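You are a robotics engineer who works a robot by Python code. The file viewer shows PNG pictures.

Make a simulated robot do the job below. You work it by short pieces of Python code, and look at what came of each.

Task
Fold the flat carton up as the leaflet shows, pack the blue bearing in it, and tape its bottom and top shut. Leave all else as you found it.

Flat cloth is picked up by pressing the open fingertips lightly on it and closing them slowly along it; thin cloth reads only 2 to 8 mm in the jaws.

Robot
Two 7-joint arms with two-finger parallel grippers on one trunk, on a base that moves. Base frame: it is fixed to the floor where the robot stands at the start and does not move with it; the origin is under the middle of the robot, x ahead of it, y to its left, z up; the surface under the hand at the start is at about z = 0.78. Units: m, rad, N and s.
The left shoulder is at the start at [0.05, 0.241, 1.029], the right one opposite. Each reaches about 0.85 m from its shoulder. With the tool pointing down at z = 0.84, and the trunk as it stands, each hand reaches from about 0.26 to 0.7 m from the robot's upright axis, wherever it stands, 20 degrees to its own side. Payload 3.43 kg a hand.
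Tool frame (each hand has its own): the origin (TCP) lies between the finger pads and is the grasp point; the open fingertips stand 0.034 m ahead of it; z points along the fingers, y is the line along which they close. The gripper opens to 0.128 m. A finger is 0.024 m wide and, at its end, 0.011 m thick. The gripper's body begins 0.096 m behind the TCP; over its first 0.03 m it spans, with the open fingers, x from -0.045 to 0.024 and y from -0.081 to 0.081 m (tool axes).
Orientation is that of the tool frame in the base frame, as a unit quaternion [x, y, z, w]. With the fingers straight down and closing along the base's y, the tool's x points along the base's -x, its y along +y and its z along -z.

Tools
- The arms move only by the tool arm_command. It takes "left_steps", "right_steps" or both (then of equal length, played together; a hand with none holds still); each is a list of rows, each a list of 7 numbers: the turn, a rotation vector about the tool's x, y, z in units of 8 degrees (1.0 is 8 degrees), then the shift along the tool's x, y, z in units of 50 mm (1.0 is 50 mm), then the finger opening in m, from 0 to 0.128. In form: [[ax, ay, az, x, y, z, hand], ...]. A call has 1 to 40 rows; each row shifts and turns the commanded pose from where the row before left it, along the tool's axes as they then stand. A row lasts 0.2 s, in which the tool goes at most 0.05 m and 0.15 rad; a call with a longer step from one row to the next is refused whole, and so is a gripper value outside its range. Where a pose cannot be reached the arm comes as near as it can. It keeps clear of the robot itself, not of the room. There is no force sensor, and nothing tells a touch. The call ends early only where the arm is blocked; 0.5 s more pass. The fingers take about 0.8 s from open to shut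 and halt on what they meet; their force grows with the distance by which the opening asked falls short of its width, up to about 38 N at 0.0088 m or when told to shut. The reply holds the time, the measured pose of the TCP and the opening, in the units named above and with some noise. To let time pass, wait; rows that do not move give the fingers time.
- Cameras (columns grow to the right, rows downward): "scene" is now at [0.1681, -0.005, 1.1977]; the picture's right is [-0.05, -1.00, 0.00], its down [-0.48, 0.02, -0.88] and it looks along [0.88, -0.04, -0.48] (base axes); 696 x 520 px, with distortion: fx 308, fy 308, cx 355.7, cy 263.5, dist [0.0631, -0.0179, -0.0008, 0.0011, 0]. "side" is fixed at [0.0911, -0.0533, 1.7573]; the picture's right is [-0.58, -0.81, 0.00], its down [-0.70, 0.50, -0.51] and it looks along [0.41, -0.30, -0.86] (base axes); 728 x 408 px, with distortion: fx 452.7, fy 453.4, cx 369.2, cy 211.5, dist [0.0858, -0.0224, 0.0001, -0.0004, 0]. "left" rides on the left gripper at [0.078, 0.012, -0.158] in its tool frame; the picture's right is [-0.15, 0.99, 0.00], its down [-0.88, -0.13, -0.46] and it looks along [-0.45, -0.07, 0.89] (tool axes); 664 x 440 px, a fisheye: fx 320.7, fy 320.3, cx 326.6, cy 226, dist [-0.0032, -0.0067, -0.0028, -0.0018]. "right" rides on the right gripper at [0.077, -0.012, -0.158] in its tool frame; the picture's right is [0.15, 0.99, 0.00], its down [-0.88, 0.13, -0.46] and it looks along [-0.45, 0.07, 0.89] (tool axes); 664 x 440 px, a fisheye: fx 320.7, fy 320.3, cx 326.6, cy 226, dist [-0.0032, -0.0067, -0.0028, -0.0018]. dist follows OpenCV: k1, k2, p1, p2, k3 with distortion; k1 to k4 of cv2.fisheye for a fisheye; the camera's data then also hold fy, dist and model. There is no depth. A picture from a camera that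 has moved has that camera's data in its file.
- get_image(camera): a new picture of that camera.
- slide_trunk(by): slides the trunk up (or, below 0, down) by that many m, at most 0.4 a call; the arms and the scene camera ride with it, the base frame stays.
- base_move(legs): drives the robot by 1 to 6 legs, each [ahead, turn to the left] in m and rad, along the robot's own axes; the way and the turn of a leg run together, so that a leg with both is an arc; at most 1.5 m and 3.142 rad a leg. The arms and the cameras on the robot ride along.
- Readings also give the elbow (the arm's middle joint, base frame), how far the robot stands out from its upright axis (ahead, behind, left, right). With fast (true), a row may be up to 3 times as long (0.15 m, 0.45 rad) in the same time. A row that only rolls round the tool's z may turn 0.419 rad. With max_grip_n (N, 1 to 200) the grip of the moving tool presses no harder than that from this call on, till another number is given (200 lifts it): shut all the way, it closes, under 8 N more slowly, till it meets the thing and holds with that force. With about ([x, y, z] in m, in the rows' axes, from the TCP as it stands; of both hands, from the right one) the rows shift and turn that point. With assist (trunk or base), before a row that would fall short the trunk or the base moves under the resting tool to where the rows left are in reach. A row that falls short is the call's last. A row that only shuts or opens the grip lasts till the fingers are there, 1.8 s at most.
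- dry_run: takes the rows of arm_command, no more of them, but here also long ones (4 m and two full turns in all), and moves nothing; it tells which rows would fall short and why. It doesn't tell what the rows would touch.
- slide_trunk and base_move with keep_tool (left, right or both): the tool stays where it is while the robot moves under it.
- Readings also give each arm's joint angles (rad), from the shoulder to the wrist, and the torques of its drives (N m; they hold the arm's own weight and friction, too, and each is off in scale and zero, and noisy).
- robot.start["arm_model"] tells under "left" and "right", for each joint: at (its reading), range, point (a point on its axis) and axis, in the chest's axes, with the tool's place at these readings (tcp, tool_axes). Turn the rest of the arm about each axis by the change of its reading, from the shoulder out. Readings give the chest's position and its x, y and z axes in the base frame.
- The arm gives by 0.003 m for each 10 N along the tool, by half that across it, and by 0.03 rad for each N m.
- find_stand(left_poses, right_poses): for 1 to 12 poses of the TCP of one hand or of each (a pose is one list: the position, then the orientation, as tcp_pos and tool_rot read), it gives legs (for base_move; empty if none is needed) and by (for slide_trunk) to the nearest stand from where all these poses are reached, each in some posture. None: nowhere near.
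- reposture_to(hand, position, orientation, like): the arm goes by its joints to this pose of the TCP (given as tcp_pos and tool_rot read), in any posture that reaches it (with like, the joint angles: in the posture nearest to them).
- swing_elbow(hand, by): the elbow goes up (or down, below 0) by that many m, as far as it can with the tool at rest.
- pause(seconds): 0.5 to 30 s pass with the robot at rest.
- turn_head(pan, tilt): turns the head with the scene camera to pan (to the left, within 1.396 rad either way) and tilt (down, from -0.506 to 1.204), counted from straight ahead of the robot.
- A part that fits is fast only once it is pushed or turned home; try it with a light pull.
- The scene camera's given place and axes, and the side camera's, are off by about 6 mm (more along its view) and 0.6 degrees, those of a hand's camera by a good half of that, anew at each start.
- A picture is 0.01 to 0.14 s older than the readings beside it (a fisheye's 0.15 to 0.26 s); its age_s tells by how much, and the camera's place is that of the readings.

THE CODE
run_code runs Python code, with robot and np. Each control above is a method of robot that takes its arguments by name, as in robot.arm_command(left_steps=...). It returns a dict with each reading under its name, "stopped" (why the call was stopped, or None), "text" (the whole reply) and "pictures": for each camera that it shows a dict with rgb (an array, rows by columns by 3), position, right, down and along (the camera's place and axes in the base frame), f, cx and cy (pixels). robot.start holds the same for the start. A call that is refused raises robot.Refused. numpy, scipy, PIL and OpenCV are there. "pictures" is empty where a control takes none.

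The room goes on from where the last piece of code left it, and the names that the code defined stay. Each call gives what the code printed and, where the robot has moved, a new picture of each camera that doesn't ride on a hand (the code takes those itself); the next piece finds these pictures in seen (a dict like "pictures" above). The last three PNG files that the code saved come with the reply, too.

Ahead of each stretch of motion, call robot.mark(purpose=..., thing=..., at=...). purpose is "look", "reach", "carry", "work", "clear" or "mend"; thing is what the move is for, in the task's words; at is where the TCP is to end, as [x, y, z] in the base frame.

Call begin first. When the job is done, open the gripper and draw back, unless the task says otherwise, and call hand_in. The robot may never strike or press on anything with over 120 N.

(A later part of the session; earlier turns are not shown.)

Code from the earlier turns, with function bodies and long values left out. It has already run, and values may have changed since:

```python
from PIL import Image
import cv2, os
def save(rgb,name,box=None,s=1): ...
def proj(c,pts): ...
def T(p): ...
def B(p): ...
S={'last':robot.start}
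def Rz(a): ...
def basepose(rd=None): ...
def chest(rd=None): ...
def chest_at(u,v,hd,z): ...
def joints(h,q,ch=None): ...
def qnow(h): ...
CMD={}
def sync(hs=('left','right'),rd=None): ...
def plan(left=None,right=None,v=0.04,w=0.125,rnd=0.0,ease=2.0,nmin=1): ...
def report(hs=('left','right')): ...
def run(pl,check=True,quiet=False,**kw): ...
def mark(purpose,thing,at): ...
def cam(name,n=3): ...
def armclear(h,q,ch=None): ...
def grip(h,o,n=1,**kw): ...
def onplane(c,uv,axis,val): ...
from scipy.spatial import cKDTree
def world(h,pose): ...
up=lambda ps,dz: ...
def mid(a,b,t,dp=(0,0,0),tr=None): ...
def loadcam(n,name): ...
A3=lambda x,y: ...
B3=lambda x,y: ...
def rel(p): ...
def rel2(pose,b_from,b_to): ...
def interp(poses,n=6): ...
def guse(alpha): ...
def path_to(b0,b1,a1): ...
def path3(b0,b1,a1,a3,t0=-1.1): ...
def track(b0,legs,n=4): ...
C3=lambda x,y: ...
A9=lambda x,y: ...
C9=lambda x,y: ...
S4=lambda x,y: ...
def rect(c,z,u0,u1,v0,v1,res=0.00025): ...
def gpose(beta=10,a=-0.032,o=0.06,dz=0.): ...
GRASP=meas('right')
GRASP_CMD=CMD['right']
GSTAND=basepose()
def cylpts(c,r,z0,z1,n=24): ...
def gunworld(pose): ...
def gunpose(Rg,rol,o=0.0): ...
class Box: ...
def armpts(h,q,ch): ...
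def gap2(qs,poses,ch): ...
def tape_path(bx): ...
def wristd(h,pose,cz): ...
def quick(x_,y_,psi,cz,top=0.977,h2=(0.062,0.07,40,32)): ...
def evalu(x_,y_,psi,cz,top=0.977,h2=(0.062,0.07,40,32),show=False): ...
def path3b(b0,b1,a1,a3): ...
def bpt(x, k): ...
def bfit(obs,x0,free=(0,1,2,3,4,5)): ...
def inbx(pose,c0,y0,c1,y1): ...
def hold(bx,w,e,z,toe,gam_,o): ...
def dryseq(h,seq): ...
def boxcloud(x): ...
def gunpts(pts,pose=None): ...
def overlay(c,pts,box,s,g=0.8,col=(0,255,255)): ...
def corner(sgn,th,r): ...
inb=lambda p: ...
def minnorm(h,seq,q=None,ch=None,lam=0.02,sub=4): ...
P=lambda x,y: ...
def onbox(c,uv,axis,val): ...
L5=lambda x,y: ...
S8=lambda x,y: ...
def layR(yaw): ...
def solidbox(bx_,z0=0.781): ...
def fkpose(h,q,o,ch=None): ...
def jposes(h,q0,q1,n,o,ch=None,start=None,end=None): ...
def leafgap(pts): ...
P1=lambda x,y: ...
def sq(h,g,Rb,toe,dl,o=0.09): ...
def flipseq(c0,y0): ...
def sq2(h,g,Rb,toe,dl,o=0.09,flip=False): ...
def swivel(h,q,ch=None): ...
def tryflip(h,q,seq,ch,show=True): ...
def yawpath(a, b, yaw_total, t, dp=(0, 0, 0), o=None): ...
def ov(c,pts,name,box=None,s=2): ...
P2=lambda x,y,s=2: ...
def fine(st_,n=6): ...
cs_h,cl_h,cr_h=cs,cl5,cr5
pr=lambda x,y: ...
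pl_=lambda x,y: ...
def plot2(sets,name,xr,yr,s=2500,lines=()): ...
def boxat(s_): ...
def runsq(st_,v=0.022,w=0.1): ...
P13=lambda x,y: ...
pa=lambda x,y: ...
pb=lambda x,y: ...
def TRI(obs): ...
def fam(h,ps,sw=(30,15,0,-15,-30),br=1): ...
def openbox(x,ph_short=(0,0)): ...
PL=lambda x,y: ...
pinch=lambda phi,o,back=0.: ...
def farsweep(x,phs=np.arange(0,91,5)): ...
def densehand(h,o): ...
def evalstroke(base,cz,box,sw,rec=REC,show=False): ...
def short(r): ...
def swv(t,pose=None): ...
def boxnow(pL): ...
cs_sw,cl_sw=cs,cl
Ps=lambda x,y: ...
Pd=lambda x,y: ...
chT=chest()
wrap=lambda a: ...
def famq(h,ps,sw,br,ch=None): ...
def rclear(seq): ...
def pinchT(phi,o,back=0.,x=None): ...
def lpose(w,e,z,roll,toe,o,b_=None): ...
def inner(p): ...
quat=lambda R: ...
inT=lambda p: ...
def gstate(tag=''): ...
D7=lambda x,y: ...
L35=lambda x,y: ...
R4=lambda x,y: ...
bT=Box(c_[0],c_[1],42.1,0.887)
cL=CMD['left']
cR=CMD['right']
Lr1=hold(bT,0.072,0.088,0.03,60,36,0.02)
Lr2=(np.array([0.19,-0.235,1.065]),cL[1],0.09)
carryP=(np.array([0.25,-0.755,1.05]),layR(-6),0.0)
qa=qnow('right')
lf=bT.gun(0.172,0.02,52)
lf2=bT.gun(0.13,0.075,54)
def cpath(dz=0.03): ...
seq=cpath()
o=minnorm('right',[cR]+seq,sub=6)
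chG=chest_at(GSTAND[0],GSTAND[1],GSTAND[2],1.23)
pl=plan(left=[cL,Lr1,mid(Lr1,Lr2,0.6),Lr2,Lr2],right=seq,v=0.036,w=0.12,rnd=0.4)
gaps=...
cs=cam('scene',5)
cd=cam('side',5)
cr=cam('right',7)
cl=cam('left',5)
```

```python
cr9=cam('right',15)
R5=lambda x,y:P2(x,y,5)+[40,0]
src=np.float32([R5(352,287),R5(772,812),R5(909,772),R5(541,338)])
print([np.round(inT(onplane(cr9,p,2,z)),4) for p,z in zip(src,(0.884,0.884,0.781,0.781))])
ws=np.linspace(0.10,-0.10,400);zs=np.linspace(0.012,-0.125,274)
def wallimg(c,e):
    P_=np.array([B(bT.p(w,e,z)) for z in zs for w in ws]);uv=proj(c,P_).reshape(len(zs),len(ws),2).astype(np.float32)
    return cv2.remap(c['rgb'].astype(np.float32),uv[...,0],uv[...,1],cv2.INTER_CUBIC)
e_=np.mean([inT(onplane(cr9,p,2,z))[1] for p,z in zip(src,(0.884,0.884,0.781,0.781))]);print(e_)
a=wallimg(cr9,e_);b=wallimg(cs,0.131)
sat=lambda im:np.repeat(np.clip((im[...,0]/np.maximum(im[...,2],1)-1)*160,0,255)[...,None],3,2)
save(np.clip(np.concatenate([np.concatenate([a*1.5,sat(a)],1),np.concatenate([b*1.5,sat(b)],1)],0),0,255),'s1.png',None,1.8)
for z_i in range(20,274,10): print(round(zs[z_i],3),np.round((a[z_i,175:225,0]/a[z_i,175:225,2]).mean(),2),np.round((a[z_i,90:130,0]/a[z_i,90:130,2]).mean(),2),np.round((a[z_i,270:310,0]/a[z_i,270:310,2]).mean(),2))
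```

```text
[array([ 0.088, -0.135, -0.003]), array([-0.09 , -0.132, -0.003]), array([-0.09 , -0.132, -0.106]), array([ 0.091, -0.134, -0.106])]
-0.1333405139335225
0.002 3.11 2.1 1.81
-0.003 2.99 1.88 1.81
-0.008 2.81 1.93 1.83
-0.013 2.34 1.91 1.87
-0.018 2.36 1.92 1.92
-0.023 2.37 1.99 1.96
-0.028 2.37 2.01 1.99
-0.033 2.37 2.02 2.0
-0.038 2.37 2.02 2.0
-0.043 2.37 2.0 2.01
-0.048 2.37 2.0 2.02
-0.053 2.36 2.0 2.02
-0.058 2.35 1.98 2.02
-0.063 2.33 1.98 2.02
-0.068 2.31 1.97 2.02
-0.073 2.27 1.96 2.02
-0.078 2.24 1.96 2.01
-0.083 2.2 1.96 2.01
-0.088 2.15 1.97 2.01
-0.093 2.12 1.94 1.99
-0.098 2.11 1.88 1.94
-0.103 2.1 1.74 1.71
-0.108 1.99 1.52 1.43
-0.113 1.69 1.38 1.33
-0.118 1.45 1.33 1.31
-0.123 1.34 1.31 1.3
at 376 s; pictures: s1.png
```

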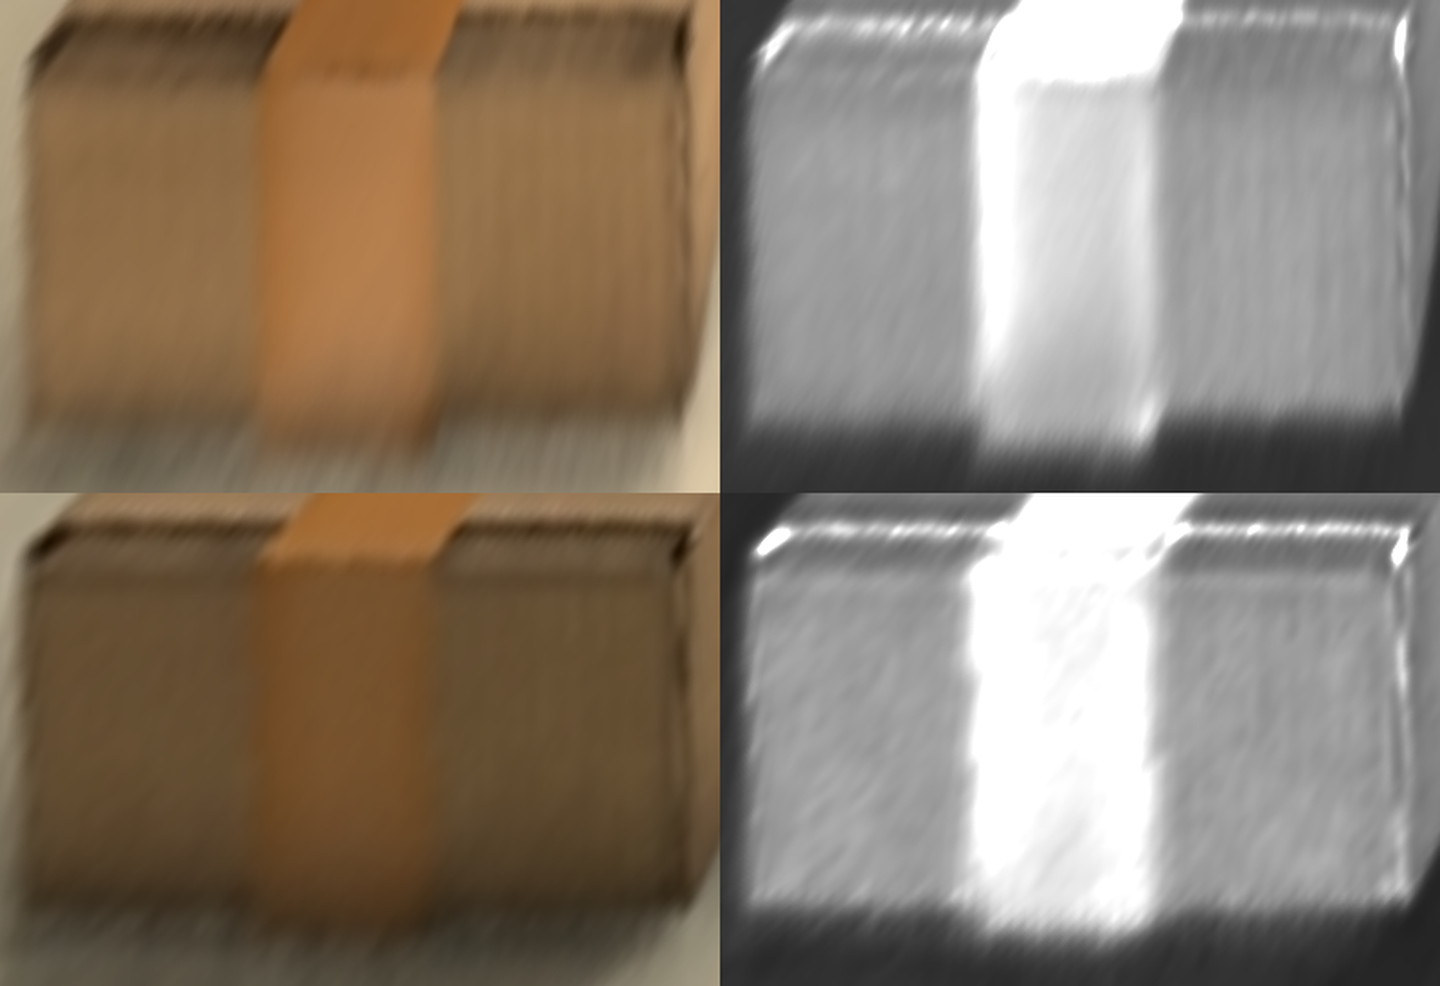

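```python
b0=basepose();ch=chest()
PR=np.r_[gunworld(CMD['right']),world('right',CMD['right'][:2]+(0.022,)),armpts('right',qnow('right'),ch)];PLf=np.r_[world('left',CMD['left']),armpts('left',qnow('left'),ch)]
def sweep(legs,P_):
    out=[]
    for b in track(b0,legs,8): out.append((P_-np.r_[b0[:2],0])@Rz(np.rad2deg(b[2]-b0[2])).T+np.r_[b[:2],0])
    return np.concatenate(out)
bG2=np.array([-0.207,-1.068,0.325])
for a1,a3 in((-0.25,0.15),(-0.4,0.3),(-0.5,0.45),(-0.35,0.45)):
    legs=path3(b0,bG2,a1,a3);R_=sweep(legs,PR);L_=sweep(legs,PLf);tr=track(b0,legs,8);i=R_[:,1].argmin()
    print(np.round(legs,2).tolist(),'right min v',np.round(R_[i],2),'max u',R_[:,0].max().round(2),'left max v',L_[:,1].max().round(2),'max u',L_[:,0].max().round(2),'base min u',tr[:,0].min().round(2),'max v',tr[:,1].max().round(2))
save(cl_h['rgb'],'s1.png',(180,0,480,140),4.5);save(cl_sw['rgb'],'s2.png',(330,0,630,200),4.5)
```

```text
[[-0.25, -1.25], [0.78, 0.0], [0.15, 1.55]] right min v [-0.25 -1.96  1.06] max u 0.72 left max v 0.03 max u 0.46 base min u -0.59 max v -0.28
[[-0.4, -1.26], [0.79, 0.0], [0.3, 1.57]] right min v [-0.18 -1.92  1.06] max u 0.72 left max v 0.03 max u 0.4 base min u -0.71 max v -0.2
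[[-0.5, -1.32], [0.77, 0.0], [0.45, 1.62]] right min v [-0.31 -1.9   1.06] max u 0.72 left max v 0.03 max u 0.37 base min u -0.77 max v -0.14
[[-0.35, -1.44], [0.66, 0.0], [0.45, 1.74]] right min v [-0.39 -1.9   1.06] max u 0.72 left max v 0.03 max u 0.38 base min u -0.65 max v -0.21
at 376 s; pictures: s1.png, s2.png
```

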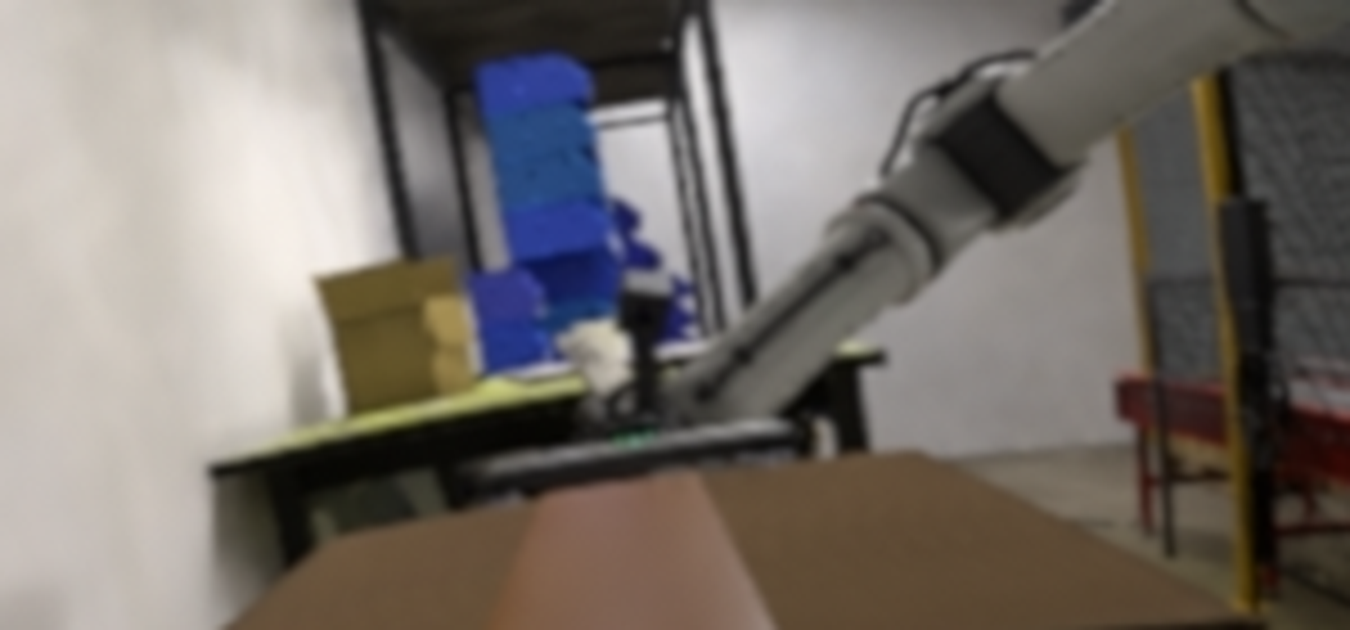

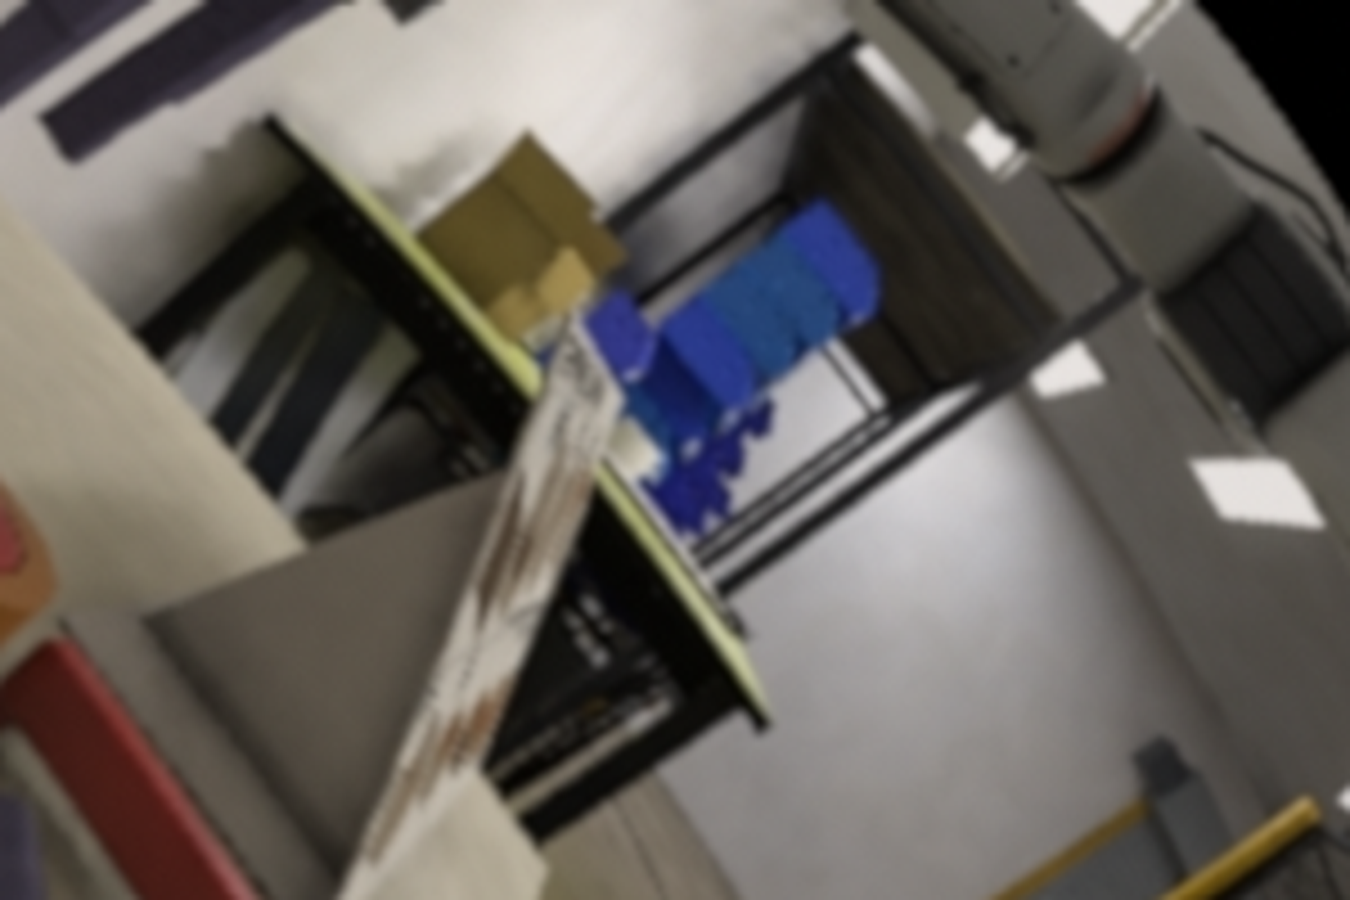

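```python
A=lambda x,y:P2(x,y,4.5)+[180,0];Bq=lambda x,y:P2(x,y,4.5)+[330,0]
print('back corner',TRI([(cl_h,A(212,468)),(cl_sw,Bq(268,118))]),onplane(cl_h,A(212,468),0,0.76),onplane(cl_sw,Bq(268,118),0,0.76))
print('front corner',TRI([(cl_h,A(884,353)),(cl_sw,Bq(770,716))]))
for v_ in(-1.7,-1.9,-2.1): print(v_,onplane(cl_h,A(884,353),1,v_),onplane(cl_sw,Bq(770,716),1,v_),onplane(cl_h,A(212,468),1,v_),onplane(cl_sw,Bq(268,118),1,v_))
print('white thing',TRI([(cl_h,A(595,330)),(cl_sw,Bq(645,440))]),'box',TRI([(cl_h,A(316,277)),(cl_sw,Bq(528,131))]))
print(T(cl_h['position']),T(cl_sw['position']))
```

```text
back corner (array([ 0.678, -1.602,  0.987]), [0.0005, 0.0005]) [ 0.76  -1.861  0.976] [ 0.76  -1.812  0.98 ]
front corner (array([ 0.123, -0.518,  1.027]), [0.0036, 0.0036])
-1.7 [-0.06  -1.7    0.988] [-0.043 -1.7    1.   ] [ 0.709 -1.7    0.982] [ 0.716 -1.7    0.984]
-1.9 [-0.09  -1.9    0.981] [-0.071 -1.9    0.995] [ 0.772 -1.9    0.975] [ 0.794 -1.9    0.977]
-2.1 [-0.121 -2.1    0.974] [-0.1   -2.1    0.991] [ 0.836 -2.1    0.967] [ 0.873 -2.1    0.971]
white thing (array([ 0.268, -2.227,  1.062]), [0.0067, 0.0067]) box (array([ 0.602, -1.952,  1.194]), [0.0001, 0.0001])
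[ 0.189 -0.064  1.045] [ 0.16 -0.28  1.03]
at 376 s; pictures: none, as the robot has not moved
```

```python
print('leg',TRI([(cd,np.array([680.,38])),(cl_sw,Bq(140,345))]))
for u_ in(0.62,0.68,0.72): print(u_,onplane(cd,np.array([680.,38]),0,u_),onplane(cd,np.array([705.,5]),0,u_),onplane(cl_sw,Bq(200,280),0,u_),onplane(cl_h,A(290,520),0,u_))
def blockd(P_,lo,hi): return np.linalg.norm(np.maximum(0,np.maximum(np.array(lo)-P_,P_-np.array(hi))),axis=1).min()
for a1,a3 in((-0.25,0.15),(-0.4,0.3),(-0.5,0.45),(-0.35,0.45),(-0.45,0.6)):
    legs=path3(b0,bG2,a1,a3);R_=sweep(legs,PR)+[0,0,0.08];tr=track(b0,legs,8)
    print(np.round(legs,2).tolist(),'len',round(sum(abs(l[0]) for l in legs),2),'to things on bench',round(blockd(R_,[0.3,-3,0],[0.8,-1.75,1.3]),3),'to bench top',round(blockd(R_,[-0.1,-3,0],[0.8,-1.6,1.0]),3),'leaf',round(leafgap(R_),3),'base min u',tr[:,0].min().round(2),'table leg',np.hypot(tr[:,0]-0.06,tr[:,1]+1.34).min().round(2))
save(cd['rgb'],'s1.png',(560,0,728,160),6)
```

```text
leg (array([ 0.673, -1.869,  0.681]), [0.0091, 0.0091])
0.62 [ 0.62  -1.806  0.726] [ 0.62  -1.81   0.842] [ 0.62  -1.658  0.822] [ 0.62  -1.663  0.905]
0.68 [ 0.68  -1.891  0.66 ] [ 0.68  -1.896  0.783] [ 0.68  -1.838  0.795] [ 0.68  -1.886  0.886]
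0.72 [ 0.72  -1.948  0.616] [ 0.72  -1.953  0.744] [ 0.72  -1.958  0.777] [ 0.72  -2.034  0.873]
[[-0.25, -1.25], [0.78, 0.0], [0.15, 1.55]] len 1.18 to things on bench 0.001 to bench top 0.087 leaf 0.044 base min u -0.59 table leg 0.38
[[-0.4, -1.26], [0.79, 0.0], [0.3, 1.57]] len 1.49 to things on bench 0.049 to bench top 0.087 leaf 0.043 base min u -0.71 table leg 0.38
[[-0.5, -1.32], [0.77, 0.0], [0.45, 1.62]] len 1.72 to things on bench 0.035 to bench top 0.087 leaf 0.041 base min u -0.77 table leg 0.38
[[-0.35, -1.44], [0.66, 0.0], [0.45, 1.74]] len 1.46 to things on bench 0.018 to bench top 0.087 leaf 0.041 base min u -0.65 table leg 0.38
[[-0.45, -1.5], [0.65, 0.0], [0.6, 1.8]] len 1.7 to things on bench 0.08 to bench top 0.087 leaf 0.041 base min u -0.71 table leg 0.38
at 376 s; pictures: s1.png
```

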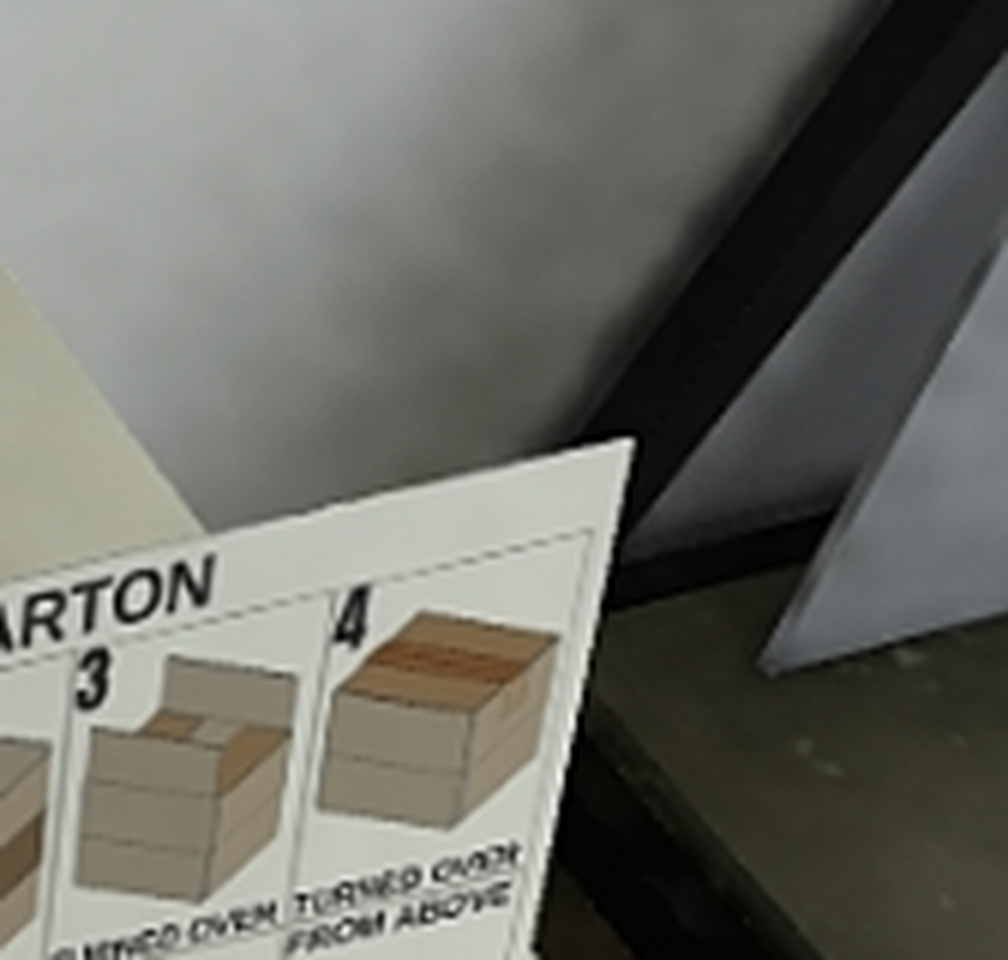

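```python
mark('carry','tape gun',GRASP[0])
rd=robot.slide_trunk(by=0.08);S['last']=rd;print(rd['stopped']);sync()
ch=chest();carry2=(np.array([0.19,-0.75,1.15]),layR(-6),0.0)
qb=famq('right',carry2,25,-1,ch);qa=qnow('right');print(np.round(qa,2),np.round(qb,2))
js=jposes('right',qa,qb,8,0.0);print(np.round([p[0] for p in js],3).tolist(),rclear(js))
assert rclear(js)['leaf']>0.06 and abs(qb[0]-qa[0])<1 and qb[6]>-2.98
rd=robot.reposture_to(hand='right',position=[float(x) for x in B(carry2[0])],orientation=quat(carry2[1]),like=[float(x) for x in qb]);S['last']=rd;print(rd['stopped']);CMD['right']=carry2;report();print(swivel('right',qnow('right')))
b0=basepose();ch=chest()
PR=np.r_[gunworld(CMD['right']),world('right',CMD['right'][:2]+(0.022,)),armpts('right',qnow('right'),ch)];PLf=np.r_[world('left',CMD['left']),armpts('left',qnow('left'),ch)]
legs=path3(b0,bG2,-0.33,0.25);R_=sweep(legs,PR);L_=sweep(legs,PLf)
print(legs,'bench things',blockd(R_,[0.3,-3,0],[0.8,-1.75,1.3]),'top',blockd(R_,[-0.1,-3,0],[0.8,-1.6,1.0]),'leaf',leafgap(R_),leafgap(L_),'max u',R_[:,0].max(),'left min z',L_[:,2].min(),'max v',L_[:,1].max())
```

```text
None
[ 1.58  0.52 -0.96  0.78  1.06 -1.84 -2.86] [ 2.23  0.7  -2.23  1.2   2.01 -1.42 -2.67]
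[[0.254, -0.744, 1.149], [0.254, -0.734, 1.165], [0.251, -0.727, 1.174], [0.244, -0.724, 1.177], [0.234, -0.725, 1.175], [0.222, -0.73, 1.169], [0.207, -0.738, 1.16], [0.19, -0.75, 1.15]] {'leaf': np.float64(0.116), 'box': np.float64(0.228), 'table': np.float64(0.325)}
None
left p [ 0.191 -0.236  1.143] err mm [-0.6 -0.5 -0.4] rot [0. 0. 0.] open 0.0901 
   q [1.791, 0.75, -1.874, 1.08, -0.323, 1.211, -1.421] elbow [-0.122  0.029  1.273] tq [14.48, -0.93, 5.74, -0.3, 0.94, -0.14, 0.1]
right p [ 0.19 -0.75  1.15] err mm [ 0.3 -0.1 -0.1] rot [0.1 0.4 0.2] open 0.0217 
   q [2.173, 0.719, -2.124, 1.187, 1.95, -1.471, -2.665] elbow [-0.135 -0.839  1.354] tq [15.63, -5.35, 7.39, -3.65, -0.32, 0.68, -0.02]
t 379.7 chest [-0.4   -0.411  1.228]
20.261563549471372
[[-0.33, -1.2743175331980268], [0.7722945011255437, 0.0], [0.25, 1.5752143168151156]] bench things 0.06950300494749184 top 0.1067341963451569 leaf 0.06099047982170385 0.07134417982744726 max u 0.6651982175305384 left min z 1.115663326330014 max v 0.03478088425051096
at 380 s; pictures: scene, side
```

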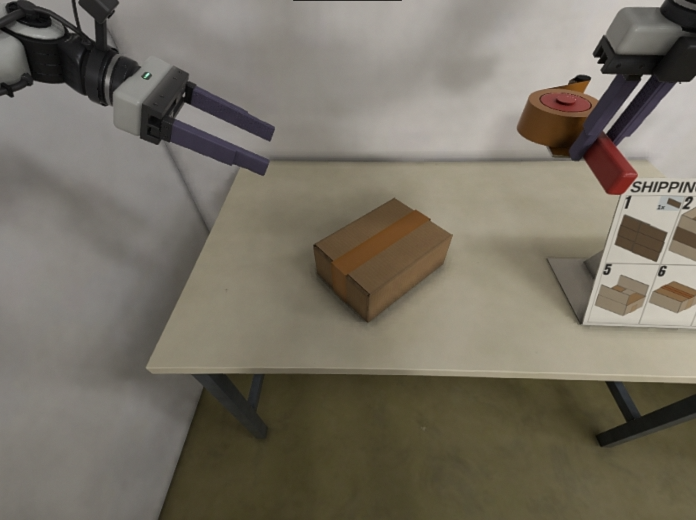

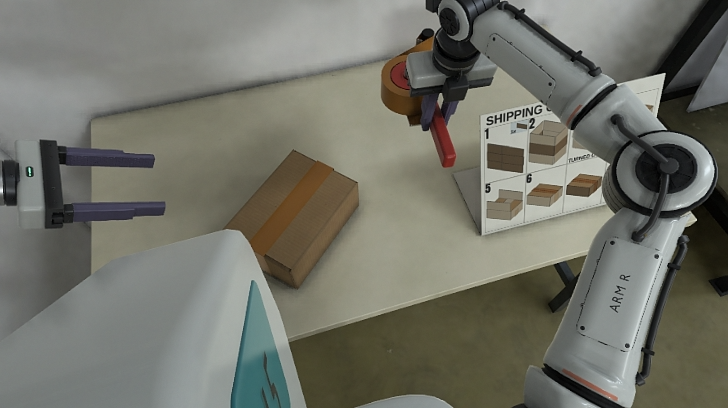

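```python
legs=path3(b0,np.array([-0.21,-1.068,0.34]),-0.33,0.25)
mark('carry','tape gun',GRASP[0])
rd=robot.base_move(legs=legs);S['last']=rd;print(rd['stopped']);sync();print(basepose());report()
cs=cam('scene');cr=cam('right');cd=cam('side')
gw0=gunworld(GRASP_CMD)
Image.fromarray(overlay(cs,gw0,(0,0,696,520),2)).save('s1.png');Image.fromarray(overlay(cr,gw0,(0,0,664,440),2)).save('s2.png')
```

```text
None
[-0.222 -1.062  0.357]
left p [ 0.28  -0.699  1.144] err mm [0. 0. 0.] rot [0. 0. 0.] open 0.0901 
   q [1.789, 0.75, -1.871, 1.079, -0.326, 1.211, -1.417] elbow [-0.11  -0.556  1.273] tq [14.57, -1.58, 5.71, -0.59, 0.93, -0.1, 0.12]
right p [ 0.451 -1.184  1.151] err mm [0. 0. 0.] rot [0. 0. 0.] open 0.0217 
   q [2.169, 0.723, -2.112, 1.19, 1.939, -1.477, -2.653] elbow [ 0.179 -1.381  1.356] tq [16.19, -5.17, 7.12, -3.7, -0.31, 0.62, -0.02]
t 391.3 chest [-0.217 -1.066  1.229]
at 391 s; pictures: scene, side, s1.png, s2.png
```

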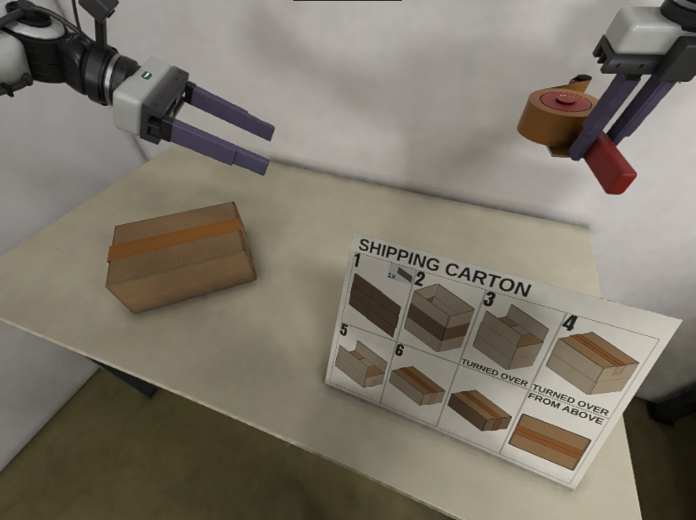

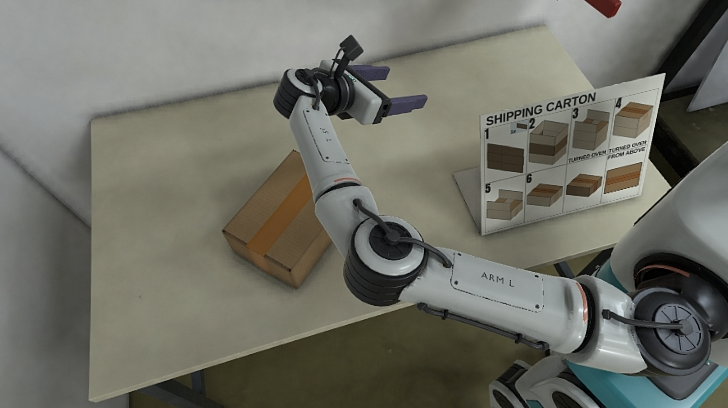

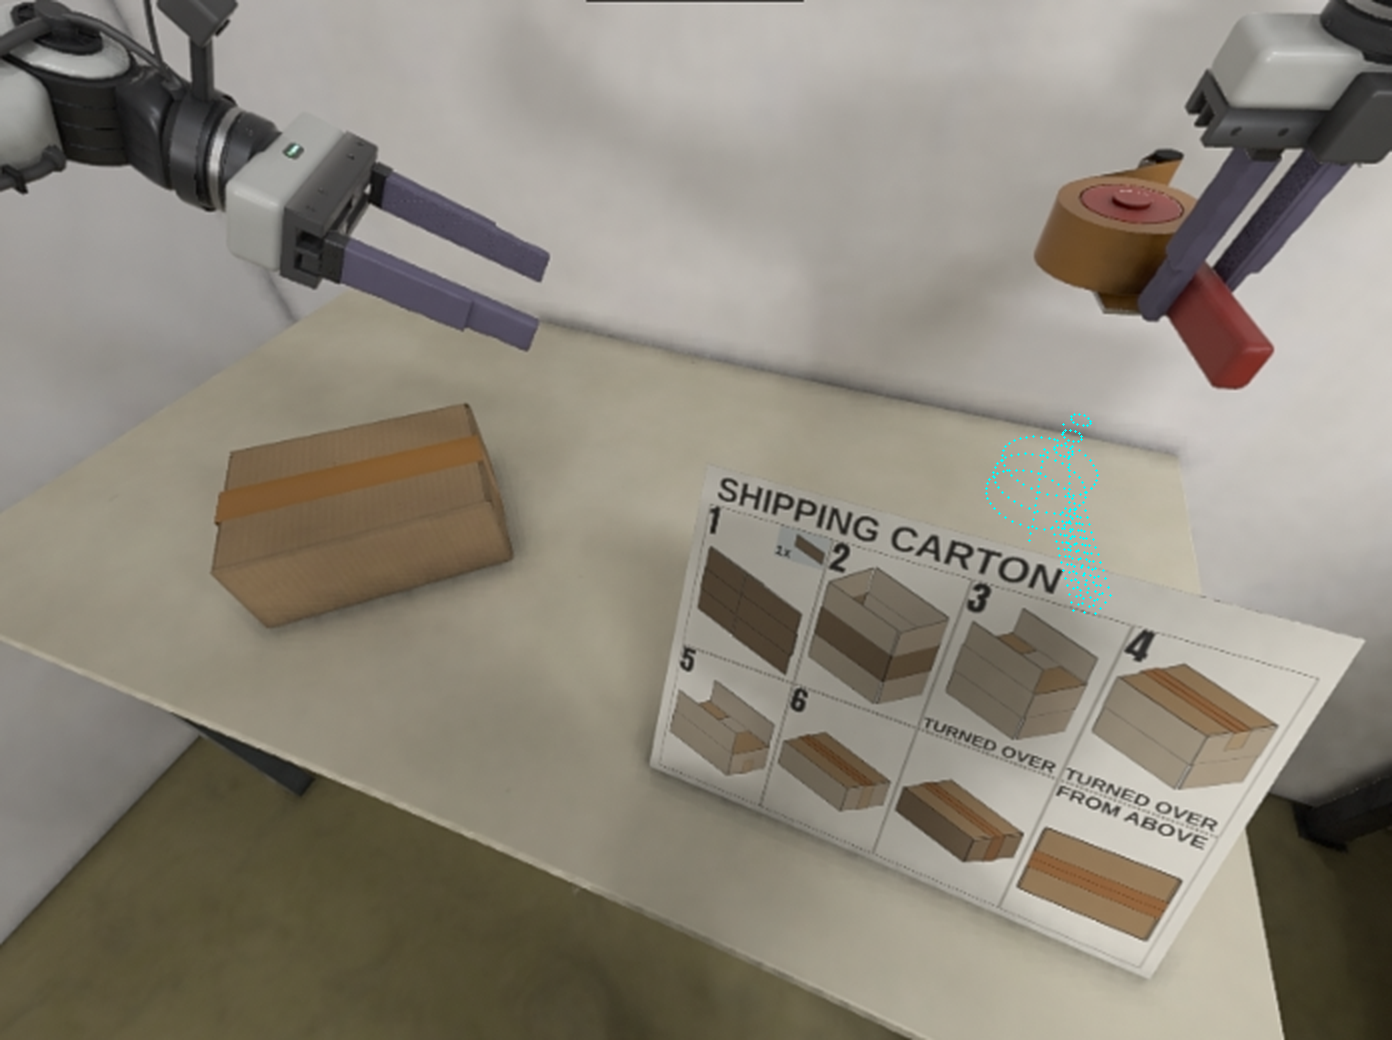

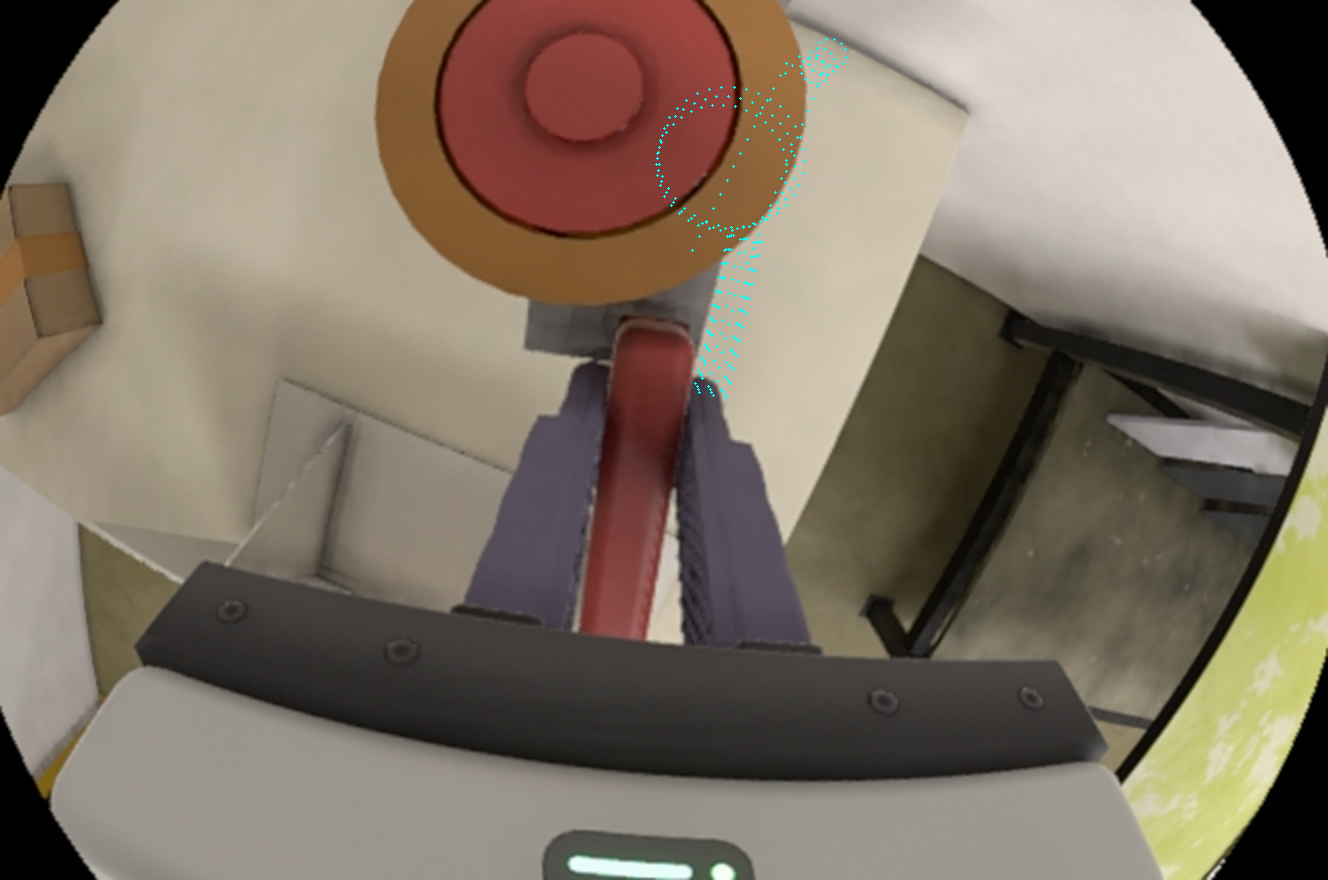

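```python
print('corner',onplane(cr,P2(968,110),2,0.781),onplane(cs,P2(1179,455),2,0.781),'back edge',onplane(cr,P2(830,38),2,0.781))
print('leaf top',onplane(cs,P2(708,465),2,1.047),onplane(cs,P2(1364,640),2,1.047),'foot',onplane(cr,P2(282,380),2,0.783))
put=(np.array([0.511,-1.240,0.8235]),GRASP_CMD[1],0.0)
cR=CMD['right'];seq=[(np.array([0.495,-1.225,1.03]),mid(cR,put,0.7)[1],0.0),up(put,0.08),up(put,0.012),put]
o=minnorm('right',[cR]+seq,sub=4)
for q,e in o[3::4]: print(np.round(q,2),round(e,4),round(swivel('right',q)),round(armclear('right',q),3))
print(rclear(interp([cR]+seq,3)),gunworld(put)[:,0].max(),gunworld(put)[:,2].min());print(dryseq('right',seq)[:400])
```

```text
corner [ 0.753 -1.383  0.781] [ 0.757 -1.386  0.781] back edge [ 0.749 -1.242  0.781]
leaf top [ 0.243 -0.886  1.047] [ 0.238 -1.299  1.047] foot [ 0.288 -0.889  0.783]
[ 1.94  0.76 -2.16  1.09  1.89 -1.25 -2.74] 0.0 24 0.247
[ 1.66  0.71 -2.16  0.92  1.91 -1.03 -2.81] 0.0 30 0.168
[ 1.49  0.64 -2.14  0.78  1.94 -0.93 -2.87] 0.0 32 0.122
[ 1.46  0.62 -2.13  0.75  1.95 -0.92 -2.89] 0.0 33 0.113
{'leaf': np.float64(0.131), 'box': np.float64(0.573), 'table': np.float64(-0.001)} 0.7199258999893801 0.7802341963451572
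every row is in reach
at 391 s; pictures: scene, side
```

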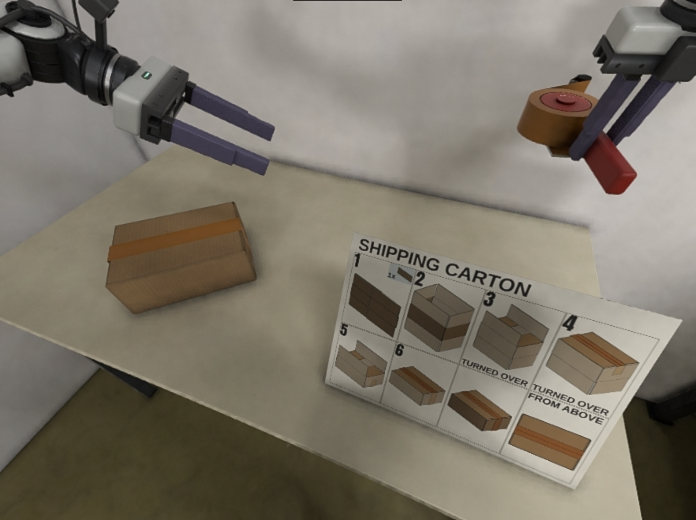

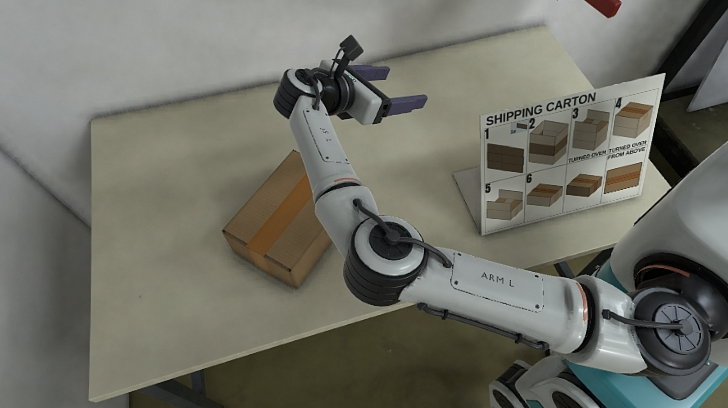

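```python
put=(np.array([0.513,-1.241,0.8238]),GRASP_CMD[1],0.0)
mark('carry','tape gun',put[0])
run(plan(right=[seq[0],up(put,0.1),up(put,0.05)],v=0.035,rnd=0.4))
o=minnorm('right',[CMD['right'],put],sub=4);cl_=armclear('right',o[-1][0]);print('clear at the end',cl_)
assert cl_>0.088
run(plan(right=[up(put,0.01),put],v=[0.02,0.005]))
mark('clear','tape gun',up(put,0.3)[0])
grip('right',0.06)
cr=cam('right');cd=cam('side');save(cr['rgb'],'s1.png',None,1.5);save(cd['rgb'],'s2.png',(440,0,660,140),5)
```

```text
right p [ 0.514 -1.243  0.873] err mm [ 1.1 -2.3 -1. ] rot [-0.1 -0.3 -0.1] open 0.0217 
   q [1.564, 0.688, -2.101, 0.855, 1.876, -1.0, -2.836] elbow [ 0.216 -1.356  1.215] tq [16.98, -1.12, 6.12, -3.21, -0.02, 0.59, -0.04]
t 393.8 chest [-0.217 -1.067  1.229]
clear at the end 0.11061729952508843
right p [ 0.513 -1.242  0.824] err mm [-0.4 -1.2  0.6] rot [-0.1 -0.2 -0.1] open 0.0217 
   q [1.433, 0.635, -2.056, 0.74, 1.881, -0.942, -2.885] elbow [ 0.214 -1.343  1.185] tq [18.24, 0.7, 5.4, -3.54, 0.02, 0.57, -0.07]
t 395.4 chest [-0.217 -1.067  1.229]
right p [ 0.514 -1.244  0.823] err mm [ 0.7 -3.1 -0.5] rot [-0.1 -0.3 -0.1] open 0.0599 
   q [1.428, 0.63, -2.051, 0.726, 1.885, -0.944, -2.894] elbow [ 0.215 -1.34   1.181] tq [14.46, 1.22, 3.89, -2.33, -0.12, 0.24, 0.02]
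t 396.8 chest [-0.218 -1.067  1.229]
at 397 s; pictures: scene, side, s1.png, s2.png
```

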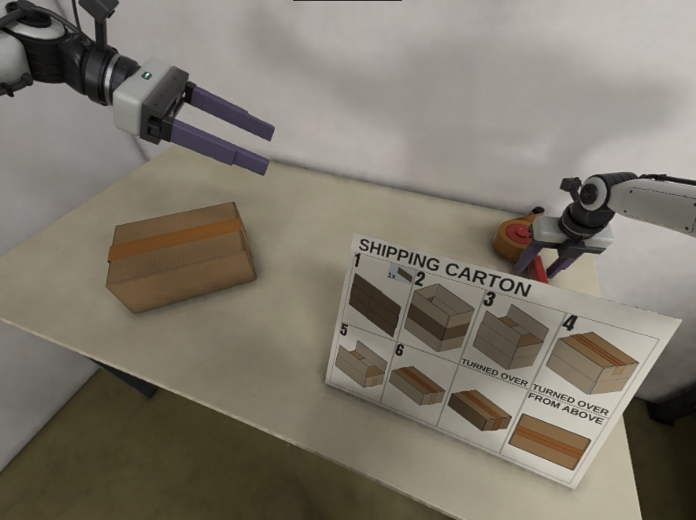

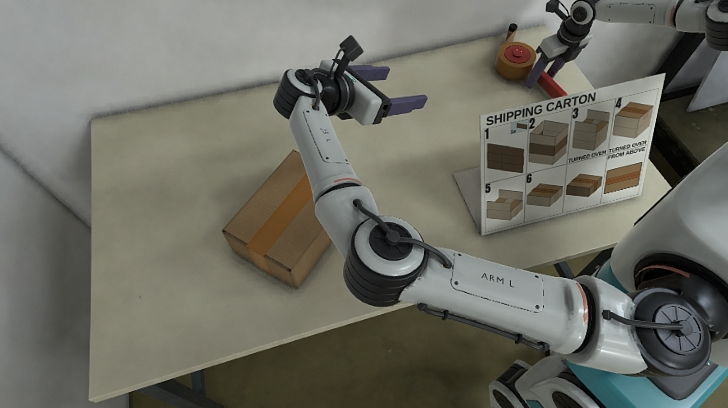

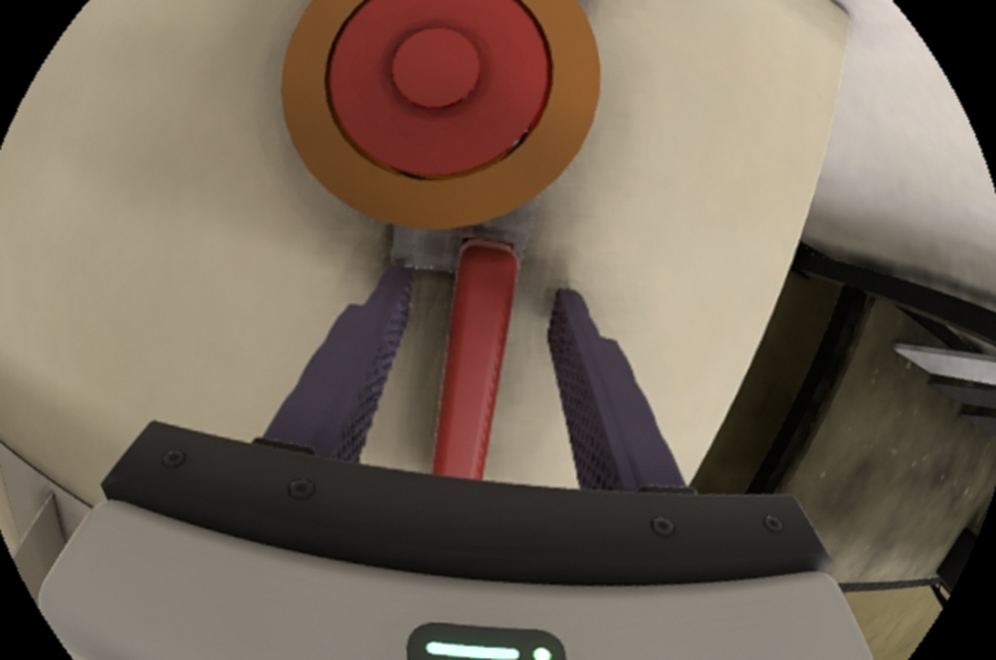

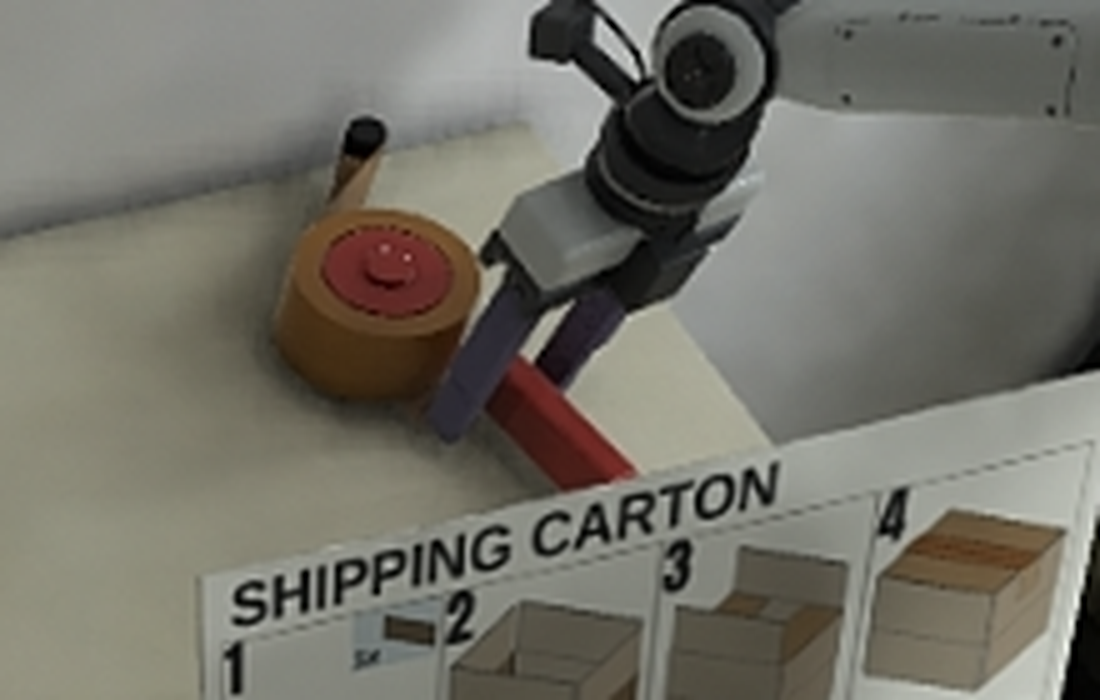

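```python
e1=(put[0]-put[1][:,2]*0.07,put[1],0.065);e2=(np.array([0.45,-1.22,1.11]),put[1],0.09)
mark('clear','tape gun',e2[0])
run(plan(right=[e1,e2],v=0.038,rnd=0.3))
cd=cam('side',5);cs=cam('scene',5)
st0=robot.start['pictures']['side']['rgb']
save(np.concatenate([st0,cd['rgb']],0),'s1.png',None,1.7);save(cs['rgb'],'s2.png',None,2)
```

```text
right p [ 0.45  -1.221  1.111] err mm [ 0.2 -1.   0.6] rot [-0.3 -0.1  0. ] open 0.0925 
   q [2.107, 0.85, -2.075, 1.297, 1.831, -1.438, -2.594] elbow [ 0.172 -1.411  1.331] tq [13.11, -5.08, 6.41, -2.16, -0.18, 0.1, 0.03]
t 399.6 chest [-0.218 -1.067  1.229]
at 400 s; pictures: scene, side, s1.png, s2.png
```

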